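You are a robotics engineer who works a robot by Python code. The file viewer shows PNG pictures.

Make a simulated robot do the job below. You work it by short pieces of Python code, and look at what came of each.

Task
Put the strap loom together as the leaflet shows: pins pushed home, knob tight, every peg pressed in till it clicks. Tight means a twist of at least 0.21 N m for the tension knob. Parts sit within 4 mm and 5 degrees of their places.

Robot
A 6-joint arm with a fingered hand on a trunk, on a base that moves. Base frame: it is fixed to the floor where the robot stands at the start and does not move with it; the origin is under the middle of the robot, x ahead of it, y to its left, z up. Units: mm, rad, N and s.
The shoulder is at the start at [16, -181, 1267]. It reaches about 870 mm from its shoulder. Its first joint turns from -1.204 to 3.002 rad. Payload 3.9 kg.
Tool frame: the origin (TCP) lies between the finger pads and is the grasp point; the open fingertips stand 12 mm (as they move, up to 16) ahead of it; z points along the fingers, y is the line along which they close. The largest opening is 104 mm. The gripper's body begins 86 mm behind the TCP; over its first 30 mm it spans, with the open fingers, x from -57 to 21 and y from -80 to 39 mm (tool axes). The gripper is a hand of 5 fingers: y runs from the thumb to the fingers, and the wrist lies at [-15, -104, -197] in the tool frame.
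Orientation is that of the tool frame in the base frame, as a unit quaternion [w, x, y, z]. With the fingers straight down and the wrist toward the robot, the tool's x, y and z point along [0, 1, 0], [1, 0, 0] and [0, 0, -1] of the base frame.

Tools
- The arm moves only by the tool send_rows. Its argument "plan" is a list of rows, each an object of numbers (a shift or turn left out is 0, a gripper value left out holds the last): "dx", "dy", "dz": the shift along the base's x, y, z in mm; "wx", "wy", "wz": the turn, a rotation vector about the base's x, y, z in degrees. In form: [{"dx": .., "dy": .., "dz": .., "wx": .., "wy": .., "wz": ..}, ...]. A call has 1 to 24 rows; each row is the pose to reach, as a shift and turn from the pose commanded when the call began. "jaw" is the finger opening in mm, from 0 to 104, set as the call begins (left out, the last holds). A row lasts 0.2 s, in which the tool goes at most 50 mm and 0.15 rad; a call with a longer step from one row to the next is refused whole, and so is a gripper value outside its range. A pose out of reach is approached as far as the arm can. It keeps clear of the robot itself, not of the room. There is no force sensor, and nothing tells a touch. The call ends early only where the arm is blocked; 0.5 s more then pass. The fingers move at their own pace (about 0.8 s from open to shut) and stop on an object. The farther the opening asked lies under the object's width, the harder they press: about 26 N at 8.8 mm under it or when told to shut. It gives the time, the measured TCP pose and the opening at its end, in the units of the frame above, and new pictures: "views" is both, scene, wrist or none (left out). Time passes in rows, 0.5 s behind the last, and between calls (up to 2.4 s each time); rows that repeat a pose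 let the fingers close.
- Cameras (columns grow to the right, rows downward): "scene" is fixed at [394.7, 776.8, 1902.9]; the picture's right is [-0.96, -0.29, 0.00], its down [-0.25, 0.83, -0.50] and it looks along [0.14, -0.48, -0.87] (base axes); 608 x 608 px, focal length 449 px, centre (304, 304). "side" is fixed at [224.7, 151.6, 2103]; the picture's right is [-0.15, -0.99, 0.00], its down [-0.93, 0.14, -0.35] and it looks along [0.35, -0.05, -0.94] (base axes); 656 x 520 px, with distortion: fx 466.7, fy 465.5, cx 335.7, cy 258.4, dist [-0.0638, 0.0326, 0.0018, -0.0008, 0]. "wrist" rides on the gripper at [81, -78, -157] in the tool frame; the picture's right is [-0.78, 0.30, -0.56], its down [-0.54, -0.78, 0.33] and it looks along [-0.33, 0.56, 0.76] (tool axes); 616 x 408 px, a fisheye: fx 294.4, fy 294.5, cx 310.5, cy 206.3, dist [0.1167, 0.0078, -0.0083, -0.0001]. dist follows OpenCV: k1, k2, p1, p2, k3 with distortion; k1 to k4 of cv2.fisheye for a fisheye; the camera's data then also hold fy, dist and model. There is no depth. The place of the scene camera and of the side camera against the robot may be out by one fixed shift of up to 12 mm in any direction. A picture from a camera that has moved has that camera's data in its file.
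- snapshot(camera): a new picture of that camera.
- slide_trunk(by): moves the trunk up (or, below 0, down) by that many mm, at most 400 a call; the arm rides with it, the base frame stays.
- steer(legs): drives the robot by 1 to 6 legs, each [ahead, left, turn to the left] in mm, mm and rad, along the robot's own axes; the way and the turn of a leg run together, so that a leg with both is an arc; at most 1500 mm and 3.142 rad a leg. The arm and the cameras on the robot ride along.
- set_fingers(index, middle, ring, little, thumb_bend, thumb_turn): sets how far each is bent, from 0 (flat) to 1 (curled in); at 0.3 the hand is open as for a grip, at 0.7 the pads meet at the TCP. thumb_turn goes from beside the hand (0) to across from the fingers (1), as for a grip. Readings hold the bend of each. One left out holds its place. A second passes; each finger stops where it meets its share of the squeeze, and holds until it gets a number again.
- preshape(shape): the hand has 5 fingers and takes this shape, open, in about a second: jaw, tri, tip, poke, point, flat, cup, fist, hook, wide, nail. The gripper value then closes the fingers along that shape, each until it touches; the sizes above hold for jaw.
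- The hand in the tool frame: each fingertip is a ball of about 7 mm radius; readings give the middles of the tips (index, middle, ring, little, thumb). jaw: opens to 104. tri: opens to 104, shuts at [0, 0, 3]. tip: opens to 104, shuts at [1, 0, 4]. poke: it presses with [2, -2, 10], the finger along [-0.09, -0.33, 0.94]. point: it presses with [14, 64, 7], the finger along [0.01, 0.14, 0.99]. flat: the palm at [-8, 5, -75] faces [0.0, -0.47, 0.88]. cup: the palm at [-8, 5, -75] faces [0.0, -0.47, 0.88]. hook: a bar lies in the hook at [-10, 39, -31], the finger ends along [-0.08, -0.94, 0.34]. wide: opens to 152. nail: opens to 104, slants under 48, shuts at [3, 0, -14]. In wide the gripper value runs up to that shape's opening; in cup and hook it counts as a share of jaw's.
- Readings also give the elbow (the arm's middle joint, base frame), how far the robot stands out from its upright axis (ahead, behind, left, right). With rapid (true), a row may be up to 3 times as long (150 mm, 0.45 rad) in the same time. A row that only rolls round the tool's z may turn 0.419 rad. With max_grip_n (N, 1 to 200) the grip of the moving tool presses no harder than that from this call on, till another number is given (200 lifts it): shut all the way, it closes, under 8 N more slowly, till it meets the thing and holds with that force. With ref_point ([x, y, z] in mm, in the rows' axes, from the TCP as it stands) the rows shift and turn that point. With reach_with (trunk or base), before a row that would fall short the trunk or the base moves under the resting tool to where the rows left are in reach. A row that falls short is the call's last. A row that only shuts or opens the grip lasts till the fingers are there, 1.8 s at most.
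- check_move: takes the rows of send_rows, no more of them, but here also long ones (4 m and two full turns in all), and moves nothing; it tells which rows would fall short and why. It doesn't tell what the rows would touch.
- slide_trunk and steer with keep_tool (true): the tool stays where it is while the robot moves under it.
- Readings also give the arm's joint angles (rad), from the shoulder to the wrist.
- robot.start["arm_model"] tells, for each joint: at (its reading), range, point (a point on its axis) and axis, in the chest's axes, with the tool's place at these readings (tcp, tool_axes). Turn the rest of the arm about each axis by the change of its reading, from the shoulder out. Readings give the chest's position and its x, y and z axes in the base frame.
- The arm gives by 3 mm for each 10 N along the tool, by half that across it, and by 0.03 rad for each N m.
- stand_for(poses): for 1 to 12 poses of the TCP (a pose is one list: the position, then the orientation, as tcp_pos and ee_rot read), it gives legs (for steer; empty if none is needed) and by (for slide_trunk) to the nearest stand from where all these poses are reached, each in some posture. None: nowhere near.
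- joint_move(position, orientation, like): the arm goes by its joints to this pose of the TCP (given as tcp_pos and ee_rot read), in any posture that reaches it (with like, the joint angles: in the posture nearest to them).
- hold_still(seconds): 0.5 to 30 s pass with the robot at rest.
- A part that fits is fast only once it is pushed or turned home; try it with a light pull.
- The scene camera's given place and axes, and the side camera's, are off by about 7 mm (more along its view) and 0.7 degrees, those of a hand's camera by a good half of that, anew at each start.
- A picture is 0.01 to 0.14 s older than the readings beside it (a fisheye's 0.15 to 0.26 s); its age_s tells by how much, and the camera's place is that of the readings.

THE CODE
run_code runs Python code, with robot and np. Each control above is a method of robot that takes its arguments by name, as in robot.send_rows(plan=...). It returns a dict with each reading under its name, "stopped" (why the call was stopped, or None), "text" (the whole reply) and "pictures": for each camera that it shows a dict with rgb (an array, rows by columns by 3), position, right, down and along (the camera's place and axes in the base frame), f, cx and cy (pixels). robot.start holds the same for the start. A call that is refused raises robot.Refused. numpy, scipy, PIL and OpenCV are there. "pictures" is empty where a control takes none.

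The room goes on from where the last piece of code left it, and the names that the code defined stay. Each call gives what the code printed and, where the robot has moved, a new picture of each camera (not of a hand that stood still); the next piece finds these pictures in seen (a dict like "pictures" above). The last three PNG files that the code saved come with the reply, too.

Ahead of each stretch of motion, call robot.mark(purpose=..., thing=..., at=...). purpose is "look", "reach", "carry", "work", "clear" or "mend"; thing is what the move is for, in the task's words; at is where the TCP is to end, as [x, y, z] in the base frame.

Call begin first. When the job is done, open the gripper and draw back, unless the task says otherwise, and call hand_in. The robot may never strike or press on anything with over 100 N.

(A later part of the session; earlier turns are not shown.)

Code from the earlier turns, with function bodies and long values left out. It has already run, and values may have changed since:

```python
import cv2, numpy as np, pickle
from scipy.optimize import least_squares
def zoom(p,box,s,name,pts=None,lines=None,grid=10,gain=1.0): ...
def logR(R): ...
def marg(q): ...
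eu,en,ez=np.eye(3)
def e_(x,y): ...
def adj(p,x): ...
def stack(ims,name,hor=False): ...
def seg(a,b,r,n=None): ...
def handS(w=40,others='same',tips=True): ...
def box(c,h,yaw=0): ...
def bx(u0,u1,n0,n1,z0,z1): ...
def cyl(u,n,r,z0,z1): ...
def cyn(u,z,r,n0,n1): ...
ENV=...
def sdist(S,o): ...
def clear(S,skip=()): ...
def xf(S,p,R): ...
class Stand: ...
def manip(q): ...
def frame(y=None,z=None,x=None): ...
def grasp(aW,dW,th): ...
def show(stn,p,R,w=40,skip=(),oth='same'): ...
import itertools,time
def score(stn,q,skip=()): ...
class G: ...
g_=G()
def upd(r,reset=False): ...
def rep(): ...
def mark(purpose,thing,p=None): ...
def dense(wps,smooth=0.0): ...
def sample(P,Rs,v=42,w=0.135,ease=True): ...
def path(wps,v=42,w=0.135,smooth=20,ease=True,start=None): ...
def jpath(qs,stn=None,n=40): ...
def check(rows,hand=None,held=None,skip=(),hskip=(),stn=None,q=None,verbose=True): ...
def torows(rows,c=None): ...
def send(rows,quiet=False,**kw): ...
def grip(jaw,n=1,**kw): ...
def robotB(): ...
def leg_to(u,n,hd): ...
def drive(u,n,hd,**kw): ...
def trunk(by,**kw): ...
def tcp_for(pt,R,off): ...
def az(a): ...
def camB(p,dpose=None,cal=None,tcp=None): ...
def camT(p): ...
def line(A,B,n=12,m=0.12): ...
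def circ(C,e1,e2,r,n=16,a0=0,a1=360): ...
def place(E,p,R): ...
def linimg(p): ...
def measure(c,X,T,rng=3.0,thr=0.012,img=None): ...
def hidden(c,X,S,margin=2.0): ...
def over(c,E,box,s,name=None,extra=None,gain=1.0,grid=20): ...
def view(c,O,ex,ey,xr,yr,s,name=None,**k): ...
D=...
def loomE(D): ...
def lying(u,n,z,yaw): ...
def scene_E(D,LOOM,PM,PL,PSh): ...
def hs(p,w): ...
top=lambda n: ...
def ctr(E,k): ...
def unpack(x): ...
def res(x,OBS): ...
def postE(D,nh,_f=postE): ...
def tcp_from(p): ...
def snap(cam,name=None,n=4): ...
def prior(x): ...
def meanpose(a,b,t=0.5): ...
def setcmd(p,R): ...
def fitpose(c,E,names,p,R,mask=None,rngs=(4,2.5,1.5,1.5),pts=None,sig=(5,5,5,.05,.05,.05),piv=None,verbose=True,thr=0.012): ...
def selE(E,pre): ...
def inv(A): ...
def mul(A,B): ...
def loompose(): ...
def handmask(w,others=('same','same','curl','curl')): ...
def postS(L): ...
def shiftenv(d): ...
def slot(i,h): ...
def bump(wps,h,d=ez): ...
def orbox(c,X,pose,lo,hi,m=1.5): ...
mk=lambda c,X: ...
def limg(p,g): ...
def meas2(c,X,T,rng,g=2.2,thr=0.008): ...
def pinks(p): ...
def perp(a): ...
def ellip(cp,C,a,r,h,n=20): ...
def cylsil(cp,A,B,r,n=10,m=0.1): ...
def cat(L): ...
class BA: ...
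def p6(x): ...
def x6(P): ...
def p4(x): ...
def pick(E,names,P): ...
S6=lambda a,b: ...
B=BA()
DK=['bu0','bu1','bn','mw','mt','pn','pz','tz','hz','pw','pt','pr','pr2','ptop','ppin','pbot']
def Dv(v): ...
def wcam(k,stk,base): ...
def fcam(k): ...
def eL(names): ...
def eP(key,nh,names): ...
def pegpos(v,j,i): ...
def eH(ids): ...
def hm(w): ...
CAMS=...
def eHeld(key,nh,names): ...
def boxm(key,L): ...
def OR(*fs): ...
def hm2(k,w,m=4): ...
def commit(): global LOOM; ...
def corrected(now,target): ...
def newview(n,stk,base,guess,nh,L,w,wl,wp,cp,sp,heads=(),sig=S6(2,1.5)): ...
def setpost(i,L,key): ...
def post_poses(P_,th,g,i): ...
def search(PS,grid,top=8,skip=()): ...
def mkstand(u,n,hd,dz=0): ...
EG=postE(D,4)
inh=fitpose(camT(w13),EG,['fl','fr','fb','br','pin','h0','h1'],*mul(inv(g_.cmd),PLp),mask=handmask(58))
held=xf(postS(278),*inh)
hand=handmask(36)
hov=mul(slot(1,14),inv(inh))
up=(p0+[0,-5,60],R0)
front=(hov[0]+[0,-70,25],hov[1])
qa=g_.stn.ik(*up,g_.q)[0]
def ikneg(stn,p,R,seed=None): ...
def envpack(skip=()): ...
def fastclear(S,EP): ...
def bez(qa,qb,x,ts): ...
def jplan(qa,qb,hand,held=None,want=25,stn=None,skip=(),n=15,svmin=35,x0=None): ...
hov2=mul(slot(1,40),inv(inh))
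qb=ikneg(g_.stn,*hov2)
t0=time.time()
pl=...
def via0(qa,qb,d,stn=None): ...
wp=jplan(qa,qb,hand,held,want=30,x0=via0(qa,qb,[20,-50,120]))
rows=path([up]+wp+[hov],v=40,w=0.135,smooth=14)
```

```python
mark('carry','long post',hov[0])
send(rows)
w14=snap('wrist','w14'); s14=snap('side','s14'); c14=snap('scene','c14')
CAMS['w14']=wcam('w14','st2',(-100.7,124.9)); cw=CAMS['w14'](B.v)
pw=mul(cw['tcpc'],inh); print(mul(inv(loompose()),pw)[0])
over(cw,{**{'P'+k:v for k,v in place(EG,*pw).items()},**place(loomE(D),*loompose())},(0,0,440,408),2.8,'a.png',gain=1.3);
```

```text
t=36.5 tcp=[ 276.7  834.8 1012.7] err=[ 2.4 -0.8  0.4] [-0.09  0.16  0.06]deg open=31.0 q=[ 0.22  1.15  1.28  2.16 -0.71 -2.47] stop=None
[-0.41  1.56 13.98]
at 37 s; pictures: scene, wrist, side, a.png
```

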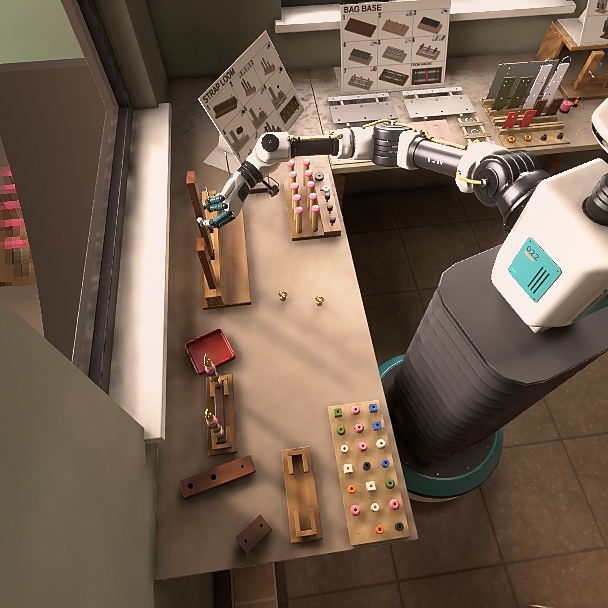

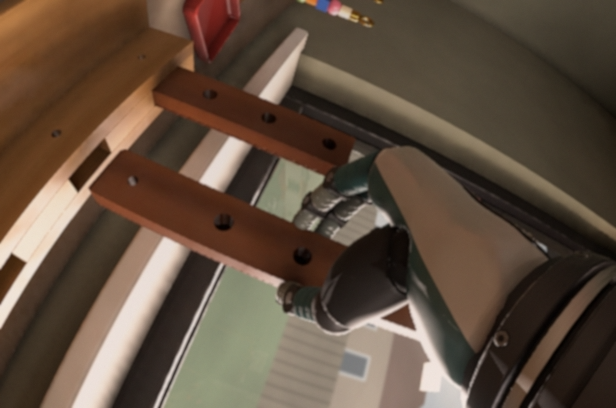

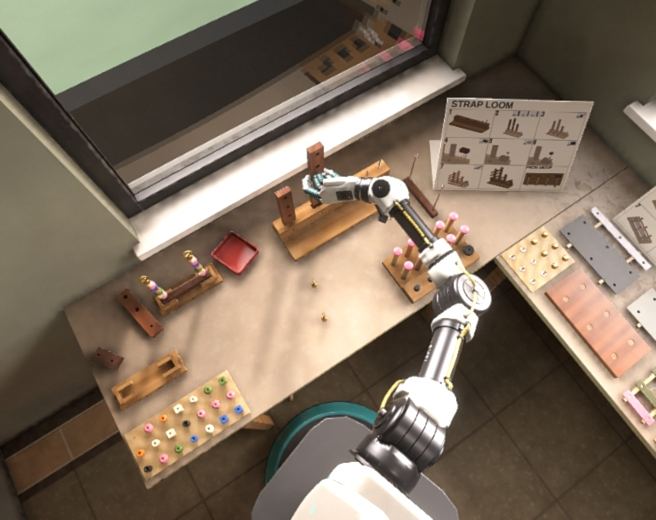

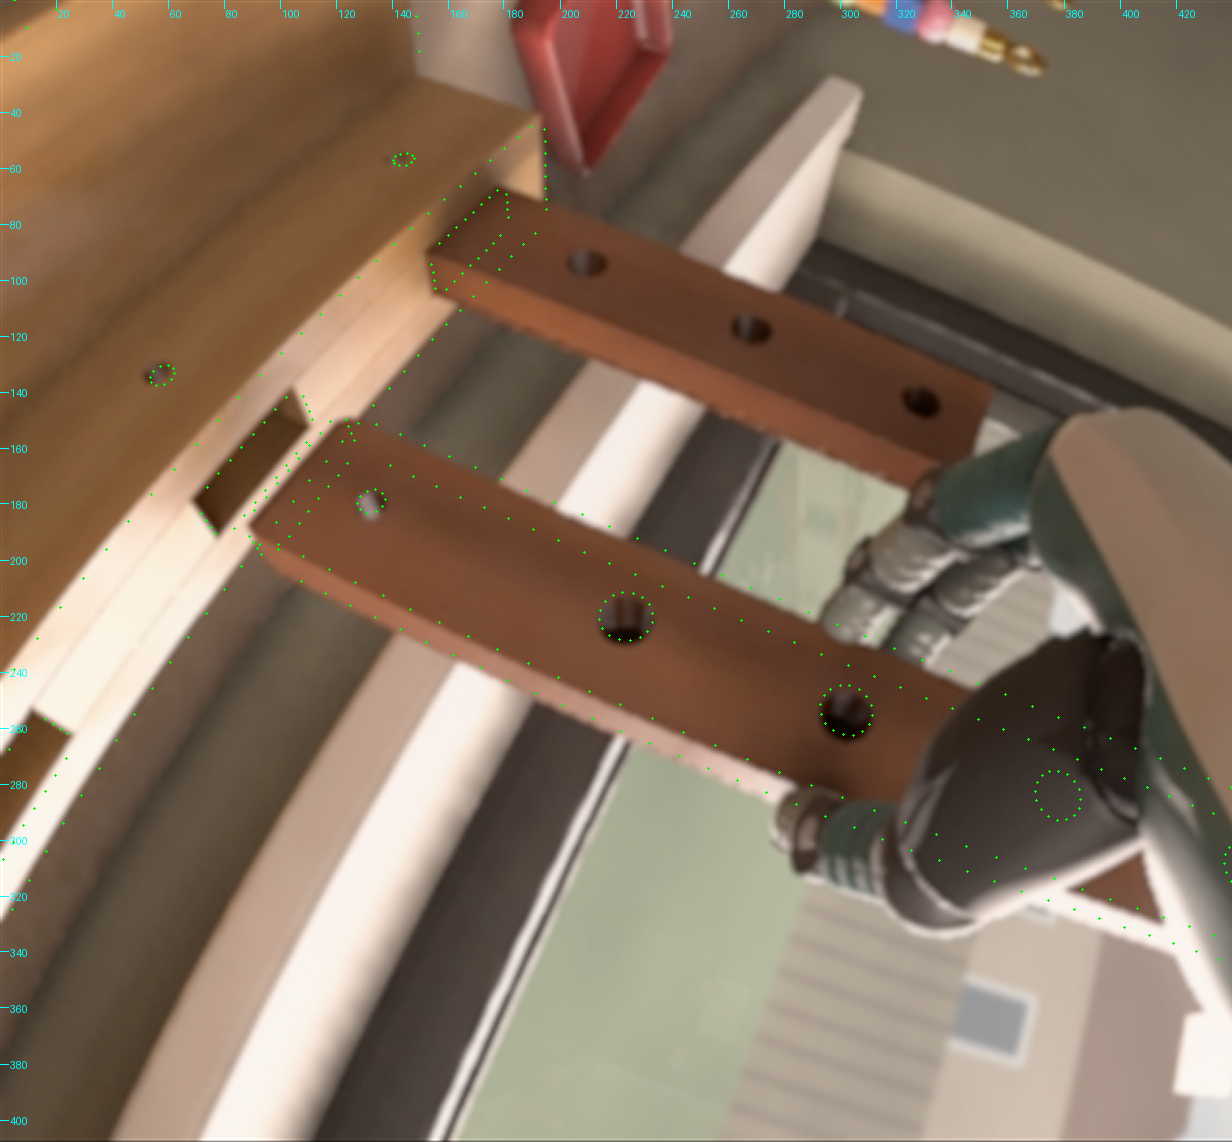

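```python
B.par('uM',x6(slot(0,-50)),S6(0.5,0.4))
def newview(n,stk,base,guess,nh,L,w,wl,wp,cp,sp,heads=(),sig=S6(2,1.5),ups=(),free=(),rngs=(3,2,1.5,1.5)):
    k='w%d'%n; key='hp%d'%n; CAMS[k]=wcam(k,stk,base); B.par(key,x6(guess),sig); names=[]; B.obs=[o for o in B.obs if o['name'][1:-1]!=str(n)]
    def add(nm,*a,**kw): B.add(nm,*a,**kw); names.append(nm)
    um=[boxm(uk,113+55*(unh-1)) for uk,unh,_ in ups]
    add(k+'L',CAMS[k],eL(wl),OR(hm(w),boxm(key,L),*um))
    if heads: add(k+'H',CAMS[k],eH(heads),w=0.4)
    for uk,unh,nm in ups: add(k+uk[1].lower(),CAMS[k],eHeld(uk,unh,nm),OR(hm(w),boxm(key,L),lambda v,c,X:X[:,2]<v['loom'][2]+2))
    add(k+'P',CAMS[k],eHeld(key,nh,wp),OR(hm(w),lambda v,c,X:X[:,2]<v['loom'][2]+1))
    for ch,nm in(('c',cp),('s',sp)):
        if nm:
            CAMS[ch+str(n)]=fcam(ch+str(n)); add(ch+str(n)+'P',CAMS[ch+str(n)],eHeld(key,nh,nm),OR(hm2(k,w),*um,lambda v,c,X:X[:,2]<v['loom'][2]+1))
    B.solve([key,'d'+k]+list(free),only=names,rngs=rngs); B.pr('d'+k,key)
    rel=mul(inv(loompose()),p6(B.v[key])); print('post in loom',rel[0],np.degrees(logR(rel[1]))); return p6(B.v[key])
WL=['bf','bb','bl','m1*','m2l','m2f','m2b','h0','h1']; WP=['fl','fr','fb','br','erb','pin','h0','h1']; UP=[('uM',3,['fl','fr','br','ft','h*'])]
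pw=newview(14,'st2',(-100.7,124.9),pw,4,278,32,WL,WP,['ft','bt','elt','ert','bl','fr'],['ft','elt','ert','bt','fr','bl'],ups=UP,free=['uM'])
print(mul(inv(loompose()),p6(B.v['uM']))[0],np.degrees(B.v['uM'][3:]))
B.draw(['w14L','w14P','w14m'],(0,30,370,300),3.2,'a.png',gain=1.3)
stack([B.draw(['c14P'],(175,160,235,265),7),B.draw(['s14P'],(290,130,350,235),7)],'b.png',True)
```

```text
w14L:105/0.17 w14m:116/0.22 w14P:107/0.17 c14P:60/0.23 s14P:51/0.18
dw14 [ 0.36 -0.68  2.25  0.1   0.02 -0.03] +- [0.18 0.28 0.19 0.08 0.05 0.07]
hp14 [274.85 842.95 864.89   0.68   0.78   0.49] +- [0.19 0.3  0.2  0.08 0.07 0.33]
post in loom [ 0.36  1.45 16.7 ] [ 0.69  0.77 -0.03]
[-99.88   0.25 -48.87] [-0.12 -0.1   0.58]
at 37 s; pictures: a.png, b.png
```

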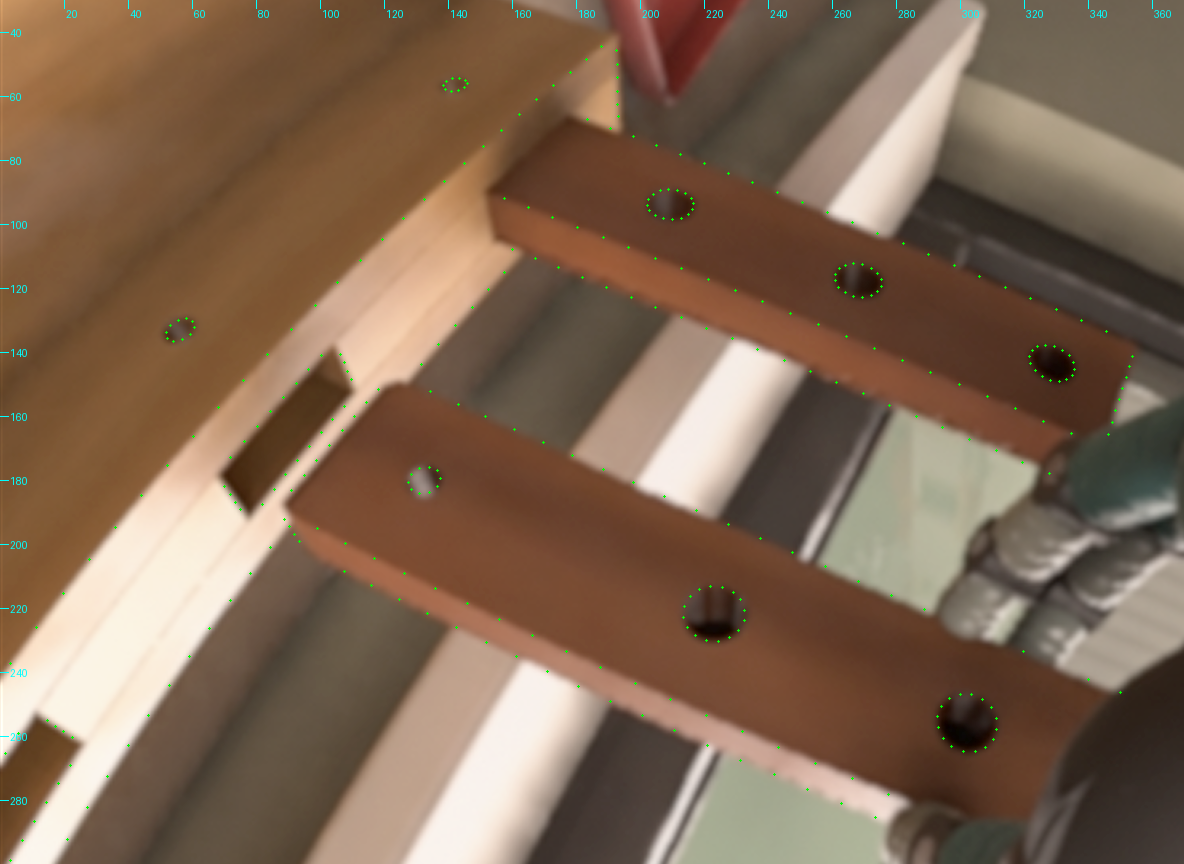

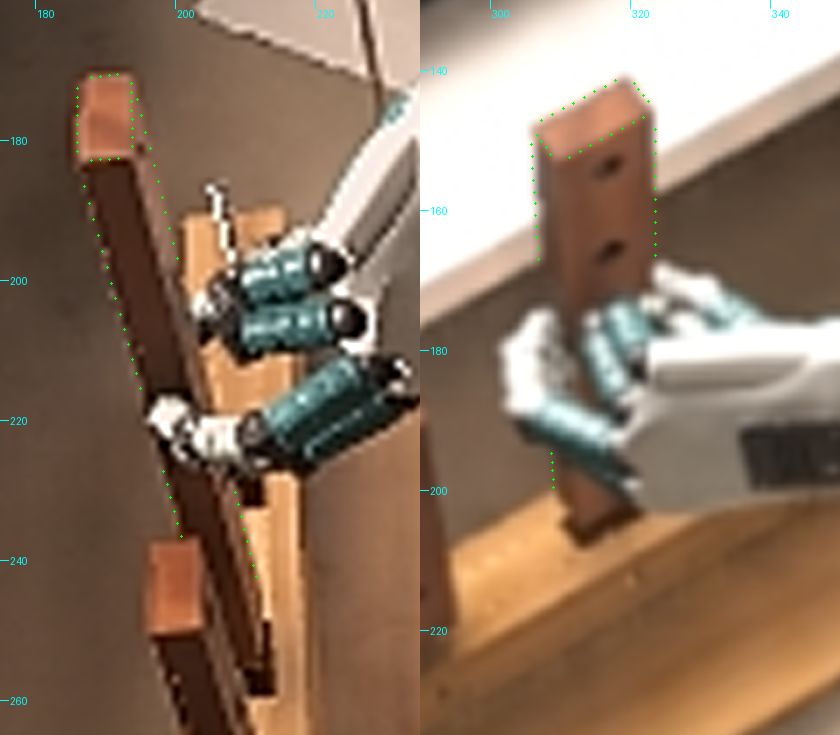

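```python
send([corrected(pw,slot(1,h)) for h in(9,4,1.5,-2,-8)])
w15=snap('wrist','w15'); s15=snap('side','s15'); c15=snap('scene','c15')
WL=['bf','bb','bl','m2l','m2f','m2b','h0','h1']; WP=['fl','fr','br','pin','h0','h1']
pw=newview(15,'st2',(-100.7,124.9),slot(1,-7.5),4,278,32,WL,WP,['ft','bt','elt','ert','bl','fr'],['ft','elt','ert','bt','fr','bl'],ups=UP,sig=S6(4,1.5),rngs=(4,3,2,1.5))
print(mul(inv(CAMS['w15'](B.v)['tcpc']),pw)[0],mul(inv(CAMS['w14'](B.v)['tcpc']),p6(B.v['hp14']))[0])
```

```text
t=38.0 tcp=[275.9 831.4 993.9] err=[ 4.  -4.5  6.2] [ 0.45  0.29 -0.01]deg open=30.1 q=[ 0.23  1.11  1.25  2.12 -0.73 -2.5 ] stop=None
w15L:93/0.17 w15m:98/0.26 w15P:86/0.16 c15P:57/0.14 s15P:49/0.17
dw15 [-0.6  -0.18  2.98  0.1  -0.    0.03] +- [0.16 0.18 0.13 0.07 0.05 0.07]
hp15 [278.93 837.78 850.17  -0.9   -2.14   1.21] +- [0.22 0.4  0.18 0.11 0.07 0.34]
post in loom [ 4.4  -3.75  1.98] [-0.91 -2.13  0.7 ]
[137.31  -6.    53.22] [138.8   -0.53  56.41]
at 38 s; pictures: scene, wrist, side
```

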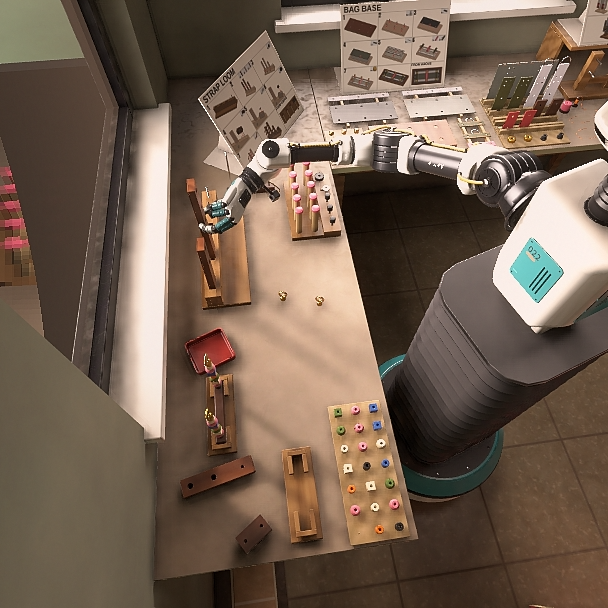

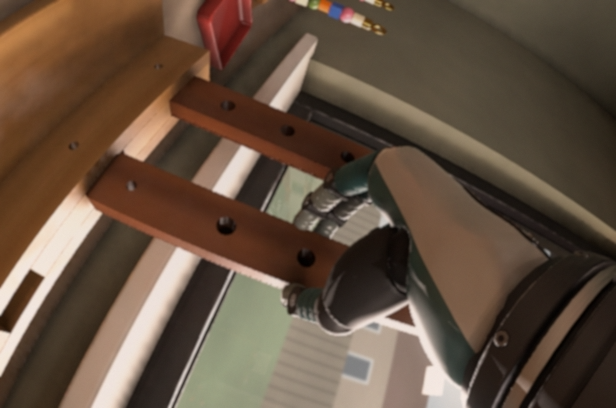

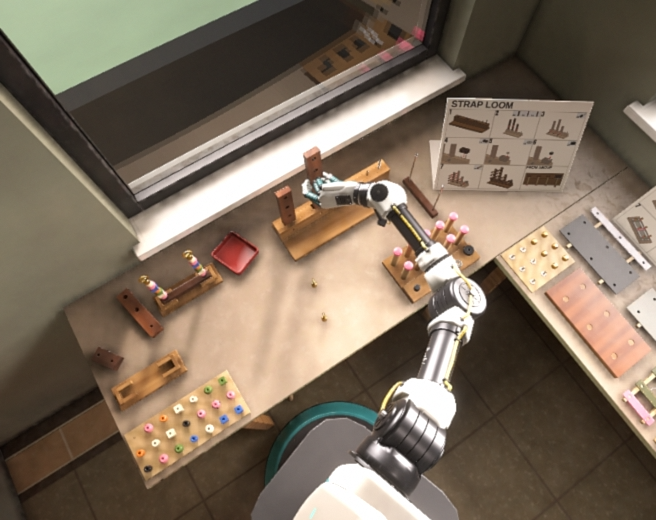

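```python
B.v['D'][DK.index('pbot')]=24.7; B.v['D'][DK.index('hz')]=-25; B.m['D']=B.v['D'].copy(); commit(); B.v['uM'][2]-=1.1; B.m['uM']=B.v['uM'].copy()
p0,R0=g_.cmd
mark('mend','long post',p0+[0,0,12])
send([(p0+[0,0,12],R0)])
w16=snap('wrist','w16'); s16=snap('side','s16'); c16=snap('scene','c16')
WL=['bf','bb','bl','m1f','m2l','m2f','m2b','h0','h1']; WP=['fl','fr','br','fb','pin','h0','h1']
gs=mul(wcam('w16','st2',(-100.7,124.9))(B.v)['tcpc'],mul(inv(CAMS['w15'](B.v)['tcpc']),pw)); gs=(gs[0]+[0,0,2],gs[1])
pw=newview(16,'st2',(-100.7,124.9),gs,4,278,32,WL,WP,['ft','bt','elt','ert','bl','fr'],['ft','elt','ert','bt','fr','bl'],ups=UP,sig=S6(4,1.5),rngs=(4,3,2,1.5))
print(mul(inv(CAMS['w16'](B.v)['tcpc']),pw)[0], CAMS['w16'](B.v)['tcpc'][0]-g_.cmd[0], np.degrees(logR(CAMS['w16'](B.v)['tcpc'][1]@g_.cmd[1].T)))
stack([B.draw(['w16L','w16P'],(50,120,160,230),5.5,gain=1.3),zoom(w15,(50,120,160,230),5.5,None,gain=1.3)],'a.png',True)
```

```text
t=38.7 tcp=[ 276.1  835.1 1000. ] err=[ 4.1 -0.7  0.3] [-0.02  0.07  0.05]deg open=29.9 q=[ 0.22  1.13  1.28  2.11 -0.71 -2.46] stop=None
w16L:98/0.32 w16m:108/0.25 w16P:35/0.53 c16P:58/0.27 s16P:47/0.31
dw16 [ 0.64 -0.35  0.34  0.01  0.04 -0.  ] +- [0.18 0.2  0.15 0.07 0.05 0.07]
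hp16 [277.98 838.53 853.25  -1.04  -0.56   1.84] +- [0.32 0.41 0.28 0.1  0.1  0.61]
post in loom [ 3.46 -2.99  5.06] [-1.04 -0.55  1.33]
[136.65  -3.52  53.13] [0.64 0.64 0.1 ] [-0.05  0.09  0.08]
at 39 s; pictures: scene, wrist, side, a.png
```

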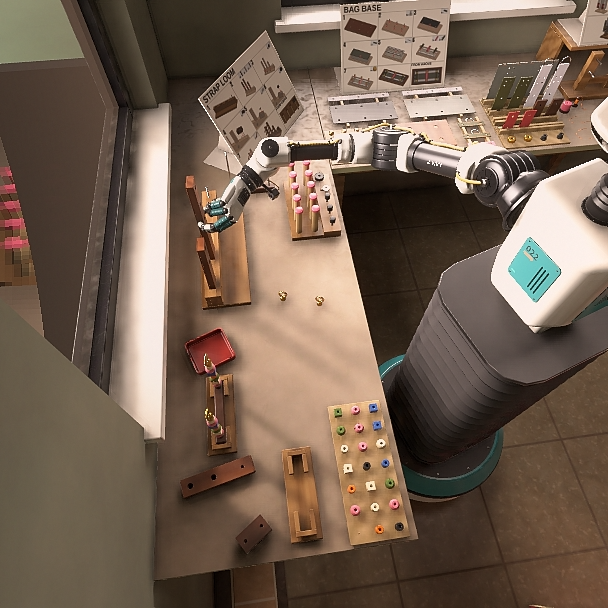

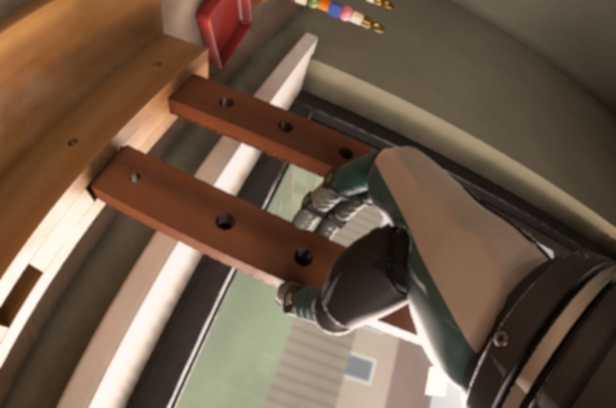

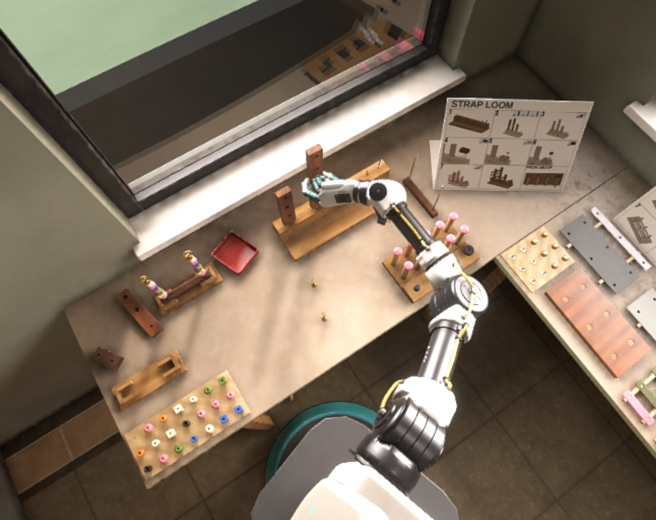

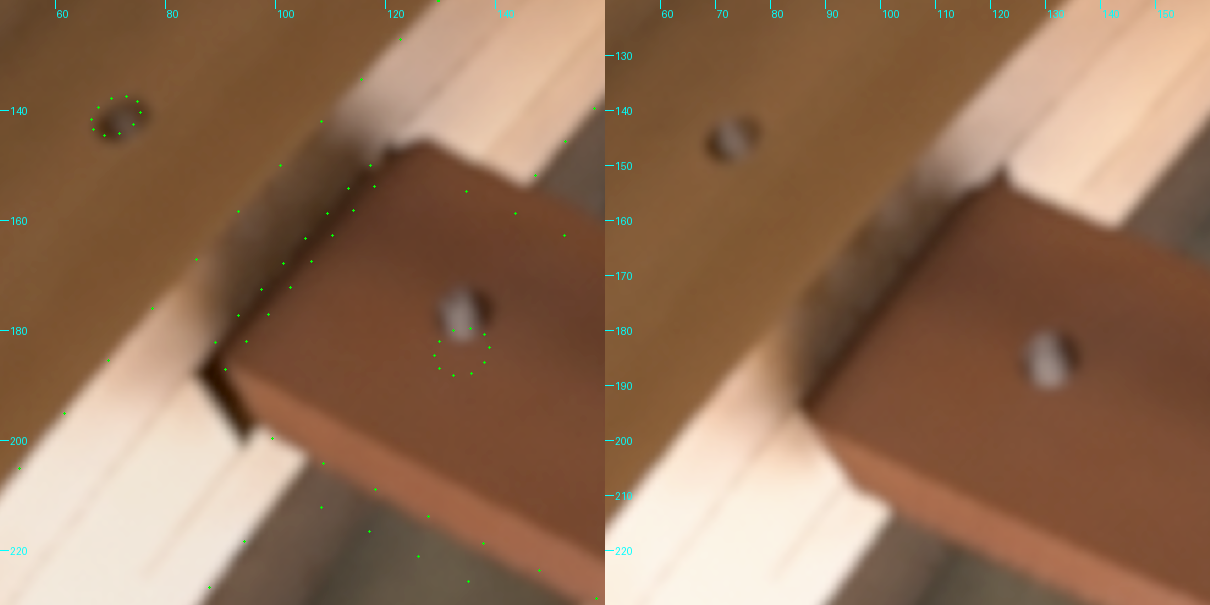

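```python
inh14=mul(inv(CAMS['w14'](B.v)['tcpc']),p6(B.v['hp14']))
i2=fitpose(camT(w16),postE(D,4),WP,*inh14,mask=handmask(32),pts=[((0,-9,D['pbot']),(134.5,177.3)),((0,-9,D['pbot']+69),(224.5,221.5)),((0,-9,D['pbot']+124),(303,256.3))])
gs=mul(CAMS['w16'](B.v)['tcpc'],i2)
pw=newview(16,'st2',(-100.7,124.9),gs,4,278,32,WL,WP,['ft','bt','elt','ert','bl','fr'],['ft','elt','ert','bt','fr','bl'],ups=UP,sig=S6(4,1.5),rngs=(3,2,1.5,1.5),free=['uM'])
print(mul(inv(CAMS['w16'](B.v)['tcpc']),pw)[0],inh14[0]); B.pr('uM')
B.draw(['w16L','w16P','w16m'],(50,40,360,280),3.8,'a.png',gain=1.3);
```

```text
fit n=113/155 med=0.20px d=[0.1 0.5 0. ] [ 0.3  -0.44  1.7 ] sd=[0.22 0.23 0.55] [0.41 0.32 0.19]
w16L:95/0.22 w16m:107/0.19 w16P:108/0.21 c16P:59/0.25 s16P:52/0.20
dw16 [ 1.1  -0.95  0.97 -0.04  0.03 -0.07] +- [0.18 0.28 0.18 0.08 0.05 0.07]
hp16 [272.37 839.66 850.91  -0.89   1.06   0.62] +- [0.22 0.39 0.2  0.1  0.07 0.34]
post in loom [-2.15 -1.82  2.72] [-0.89  1.06  0.11]
[138.71   2.63  55.88] [138.8   -0.53  56.41]
uM [174.55 840.89 798.91  -0.16  -0.16   0.78] +- [0.36 0.36 0.2  0.19 0.19 0.26]
at 39 s; pictures: a.png
```

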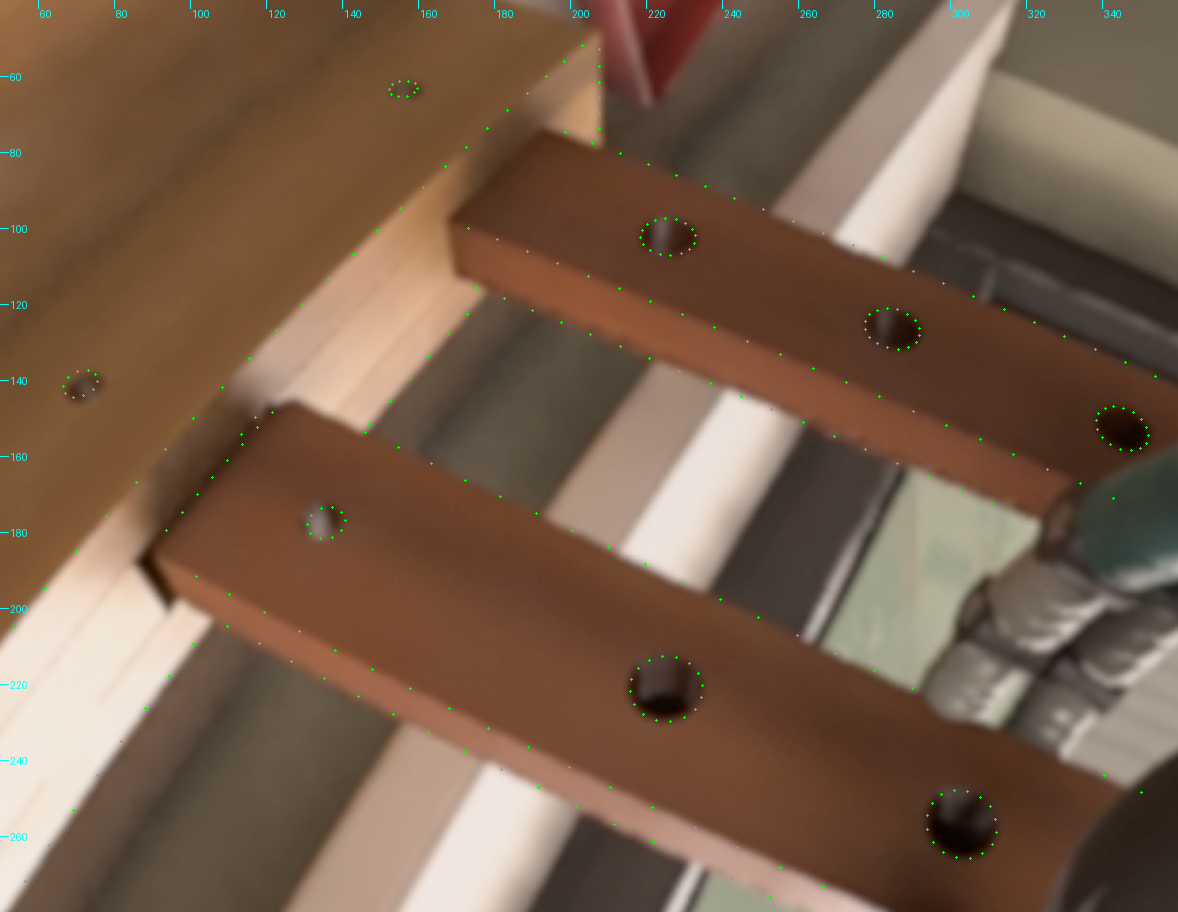

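```python
tg=slot(1,2.0)
send([corrected(pw,tg)]*2)
w17=snap('wrist','w17'); s17=snap('side','s17'); c17=snap('scene','c17')
pw=newview(17,'st2',(-100.7,124.9),tg,4,278,32,WL,WP,['ft','bt','elt','ert','bl','fr'],['ft','elt','ert','bt','fr','bl'],ups=UP,sig=S6(4,1.5),rngs=(3,2,1.5,1.5))
print(mul(inv(CAMS['w17'](B.v)['tcpc']),pw)[0])
stack([B.draw(['w17L','w17P'],(50,120,160,230),5.5,gain=1.3),zoom(c17,(195,235,230,270),605/35,None,gain=1.3)],'a.png',True)
```

```text
t=39.2 tcp=[275.7 833.7 999.4] err=[ 4.4 -1.6  0.5] [-0.17 -0.05  0.17]deg open=29.8 q=[ 0.21  1.13  1.29  2.11 -0.7  -2.47] stop=None
w17L:58/0.48 w17m:82/0.55 w17P:105/0.19 c17P:60/0.15 s17P:50/0.20
dw17 [-0.78 -1.13  1.55 -0.19  0.26  0.  ] +- [0.21 0.25 0.18 0.08 0.06 0.08]
hp17 [271.79 838.47 851.28  -0.55   0.75   0.29] +- [0.27 0.35 0.2  0.09 0.08 0.33]
post in loom [-2.74 -3.    3.09] [-0.55  0.75 -0.22]
[139.57   3.74  54.58]
at 39 s; pictures: scene, wrist, side, a.png
```

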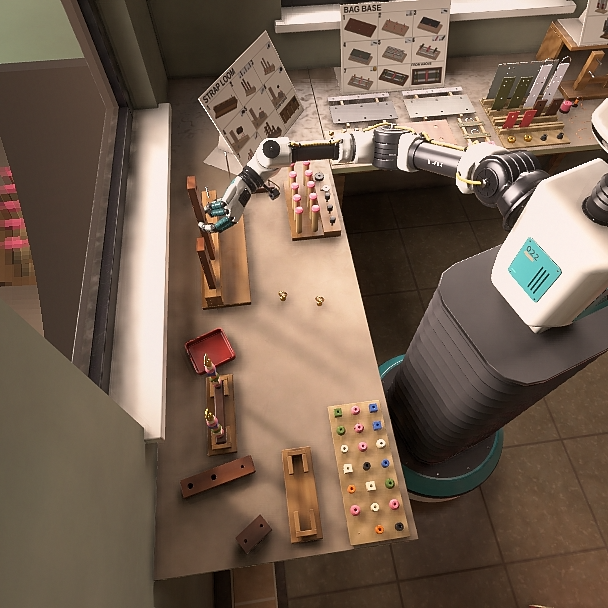

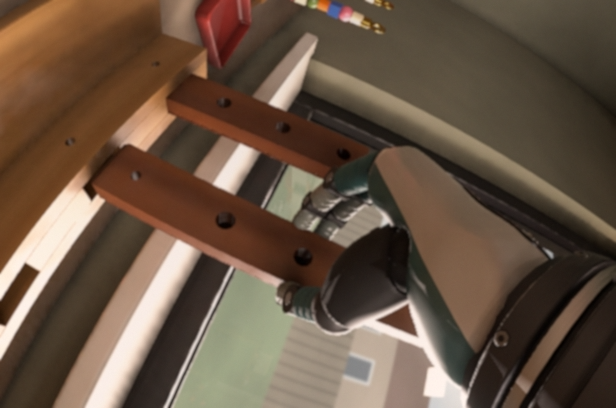

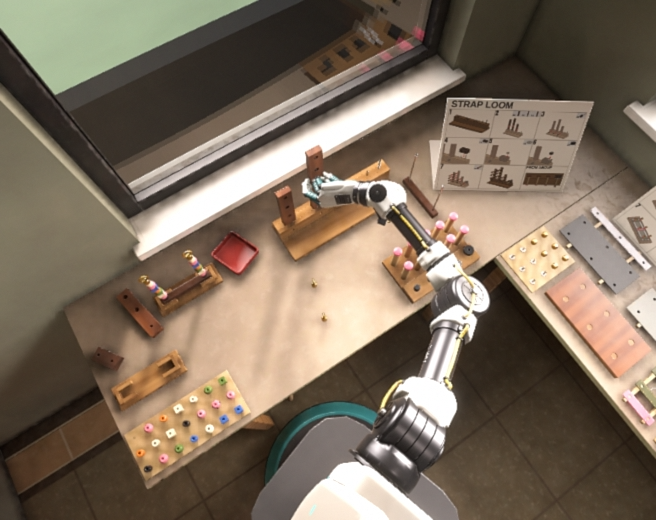

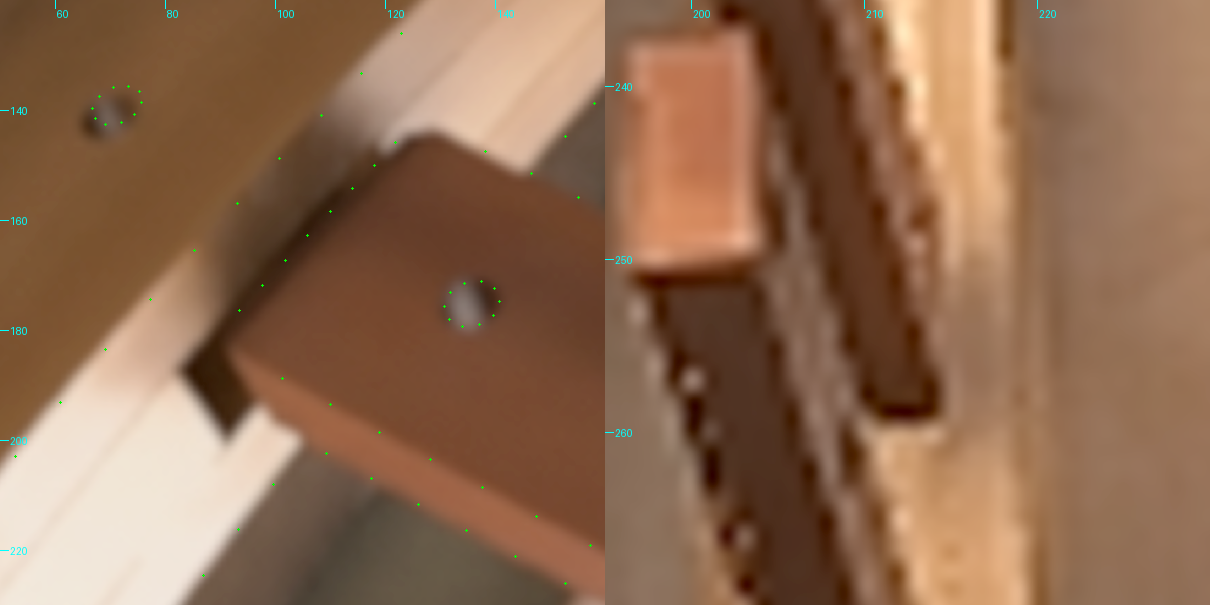

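```python
wn=snap('wrist'); d=np.abs(wn['rgb'].astype(float)-w17['rgb']); print(d.mean(),np.percentile(d,99.9),wn['position'],w17['position'])
print(w16['tips'][[0,1,4]].ravel(),w17['tips'][[0,1,4]].ravel(),w14['tips'][[0,1,4]].ravel())
def blob(p,uv,r=7):
    im=p['rgb'].astype(float).mean(2); x0,y0=int(round(uv[0])),int(round(uv[1])); w=im[y0-r:y0+r+1,x0-r:x0+r+1]; bg=np.median(np.r_[w[0],w[-1],w[:,0],w[:,-1]])
    m=np.abs(p['rgb'][y0-r:y0+r+1,x0-r:x0+r+1].astype(float)-np.median(p['rgb'][y0-r:y0+r+1,x0-r:x0+r+1][[0,-1]].reshape(-1,3),0)).sum(2); m=np.clip(m-12,0,25)
    ys,xs=np.mgrid[-r:r+1,-r:r+1]; return np.array([x0+(m*xs).sum()/m.sum(),y0+(m*ys).sum()/m.sum()])
B.sg['dw17']=S6(1.5,0.3); B.v['dw17']=B.v['dw16'].copy()
B.solve(['dw17'],only=['w17L','w17m'],rngs=(4,3,2,1.5)); B.pr('dw17')
B.solve(['dw17','hp17'],only=['w17L','w17m','w17P','c17P','s17P'],rngs=(3,2,1.5,1.5)); B.pr('dw17','hp17')
pw=p6(B.v['hp17']); rel=mul(inv(loompose()),pw); print(rel[0],np.degrees(logR(rel[1])))
for k in('14','16','17'):
    c=CAMS['w'+k](B.v); print(k,c['tcpc'][0],np.degrees(logR(c['tcpc'][1]@CAMS['w14'](B.v)['tcpc'][1].T)),x6(mul(inv(mul(inv(CAMS['w14'](B.v)['tcpc']),p6(B.v['hp14']))),mul(inv(c['tcpc']),p6(B.v['hp'+k]))))*[1,1,1,57,57,57])
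B.draw(['w17L','w17P','w17m'],(50,40,360,280),3.8,'a.png',gain=1.3);
```

```text
4.336996541040659 12.0 [744.  -51.1 979.5] [744.  -51.1 979.5]
[  9.1  23.    4.4  -8.9  23.5   3.   -0.3 -26.3   3.2] [  9.1  23.    4.4  -8.9  23.5   3.   -0.3 -26.3   3.2] [  8.2  22.9   4.2  -9.1  23.2   4.1   0.1 -24.8   3.2]
w17L:88/0.18 w17m:106/0.22
dw17 [-0.62 -0.48  2.92 -0.6   0.79 -0.18] +- [0.28 0.23 0.2  0.12 0.1  0.13]
w17L:97/0.17 w17m:106/0.23 w17P:105/0.18 c17P:59/0.17 s17P:52/0.30
dw17 [-1.11 -0.59  3.05 -0.6   0.63 -0.41] +- [0.22 0.22 0.18 0.11 0.08 0.11]
hp17 [270.4  838.46 852.58  -0.53   1.22  -0.05] +- [0.2  0.34 0.2  0.09 0.08 0.34]
[-4.12 -3.    4.39] [-0.53  1.22 -0.56]
14 [ 274.57  836.48 1014.57] [0. 0. 0.] [0. 0. 0. 0. 0. 0.]
16 [ 273.02  835.87 1000.42] [-0.85 -0.85 -0.02] [-3.17 -0.43  0.24 -0.71  1.13  0.15]
17 [ 270.94  835.07 1002.64] [-0.63 -1.36 -0.38] [-4.41 -1.41 -0.31 -0.58  1.79 -0.16]
at 39 s; pictures: a.png
```

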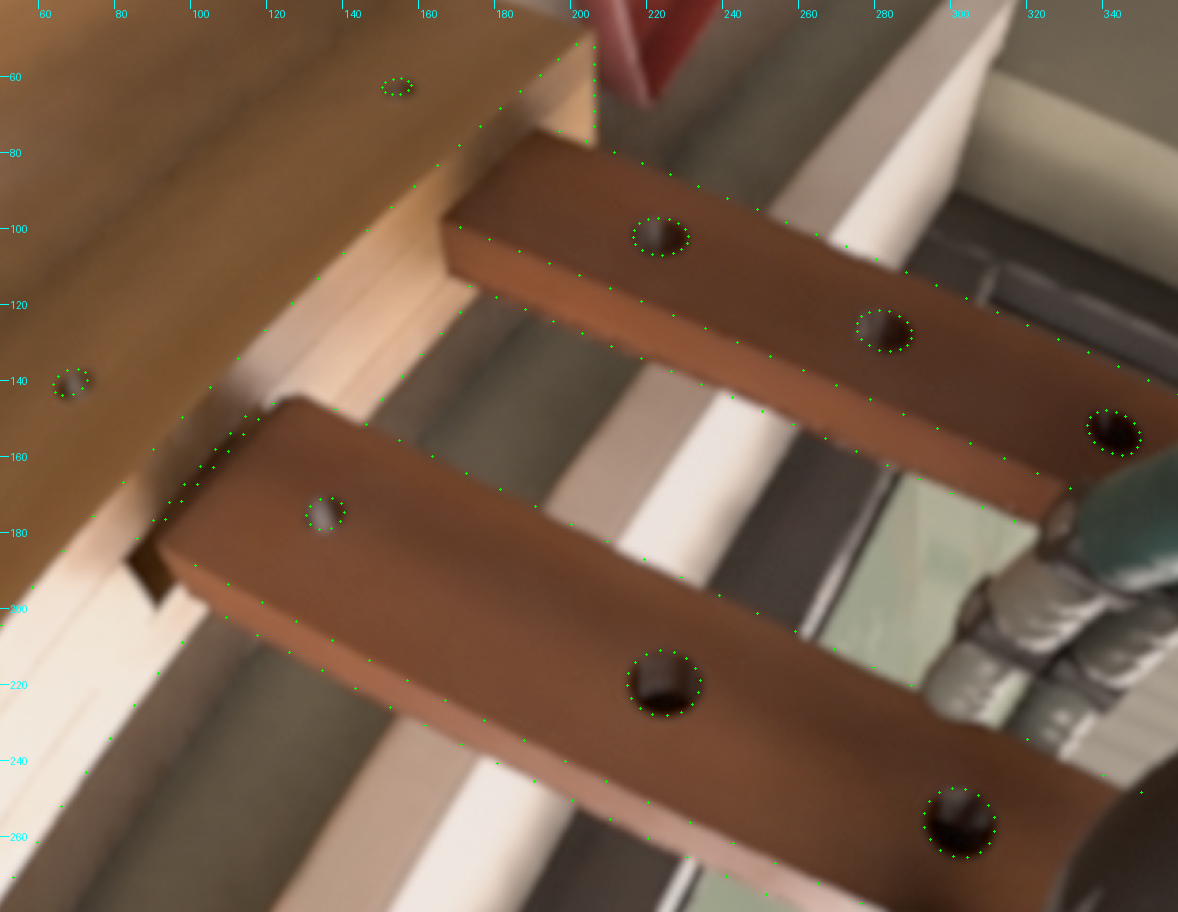

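```python
print(wn['age_s'],w17['age_s'],robot.snapshot(camera='wrist')['taken'])
upd(robot.hold_still(seconds=0.5)); rep()
w18=snap('wrist','w18'); s18=snap('side','s18'); c18=snap('scene','c18')
for a,b in((w17,w18),(c17,c18),(s17,s18)):
    d=np.abs(a['rgb'].astype(float)-b['rgb']); print(d.mean(),np.percentile(d,99.9))
stack([zoom(w17,(50,120,160,230),5.5,None,gain=1.3),zoom(w18,(50,120,160,230),5.5,None,gain=1.3)],'a.png',True)
```

```text
0.229 0.229 
t=39.7 tcp=[275.6 833.9 999.9] err=[ 4.3 -1.4  1. ] [-0.17 -0.05  0.17]deg open=29.8 q=[ 0.21  1.13  1.29  2.11 -0.7  -2.47] stop=None
5.787522016382311 150.0
0.701636260676362 41.0
0.5067014540337711 12.0
at 40 s; pictures: scene, wrist, side, a.png
```

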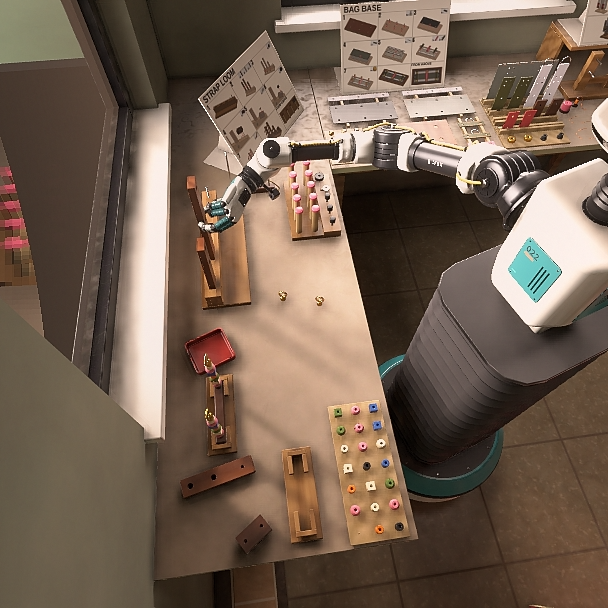

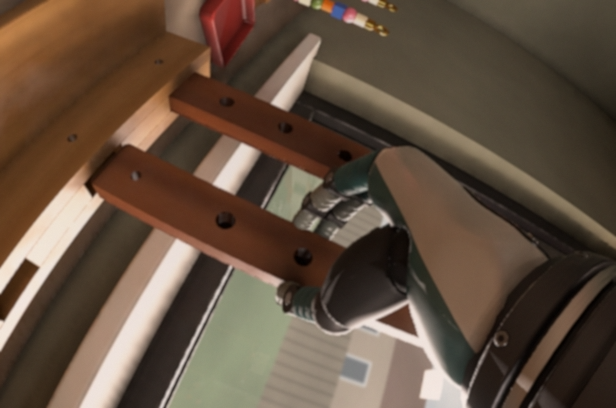

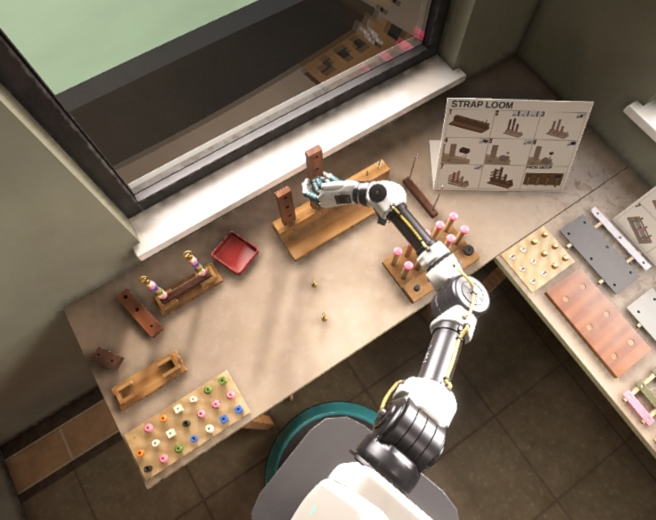

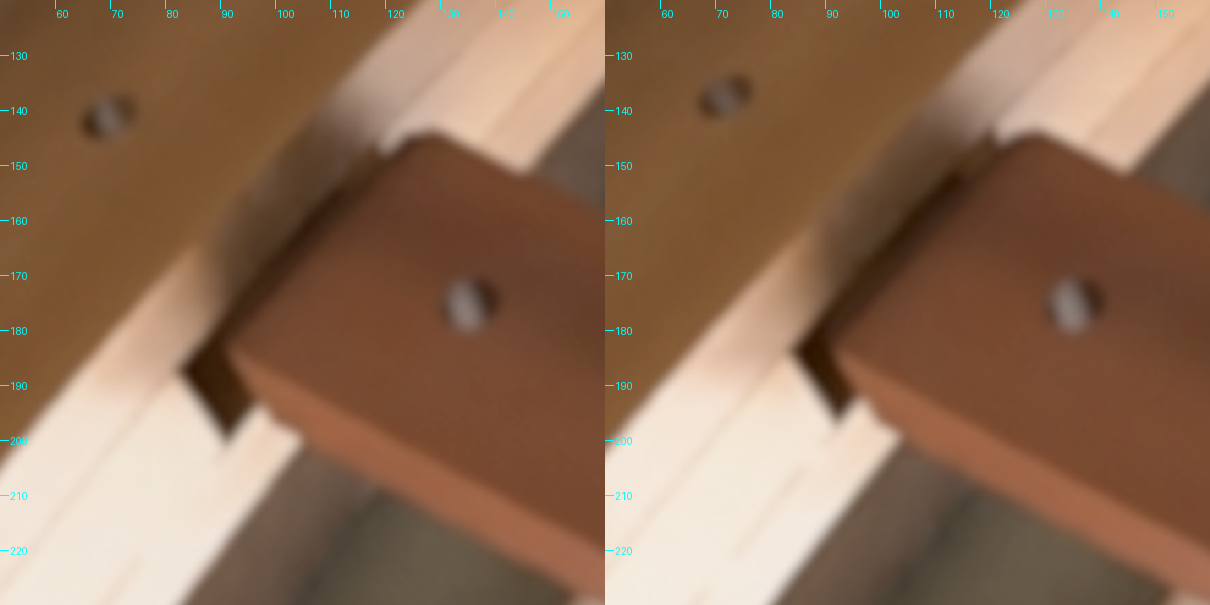

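```python
def look(n,hold=True,all3=True):
    if hold: upd(robot.hold_still(seconds=0.5))
    w=snap('wrist','w%d'%n)
    if all3: snap('side','s%d'%n); snap('scene','c%d'%n)
    return w
gs=slot(1,3.5); gs=(gs[0]+[-1.2,-1,0],gs[1])
pw=newview(18,'st2',(-100.7,124.9),gs,4,278,32,WL,WP,['ft','bt','elt','ert','bl','fr'],['ft','elt','ert','bt','fr','bl'],ups=UP,sig=S6(4,1.5),rngs=(4,3,2,1.5),free=['uM'])
B.pr('uM'); print(CAMS['w18'](B.v)['tcpc'][0]-g_.cmd[0])
B.draw(['w18L','w18P','w18m'],(50,40,360,280),3.8,'a.png',gain=1.3);
```

```text
w18L:98/0.22 w18m:104/0.19 w18P:105/0.17 c18P:61/0.17 s18P:50/0.22
dw18 [-0.4  -1.03  2.18  0.01 -0.01 -0.01] +- [0.19 0.28 0.18 0.08 0.05 0.07]
hp18 [272.81 839.4  852.42  -0.31   0.45   0.23] +- [0.21 0.35 0.2  0.09 0.07 0.33]
post in loom [-1.71 -2.08  4.23] [-0.31  0.45 -0.29]
uM [174.7  840.9  798.93  -0.05  -0.1    0.86] +- [0.36 0.36 0.21 0.2  0.19 0.27]
[ 0.2  -0.52  3.38]
at 40 s; pictures: a.png
```

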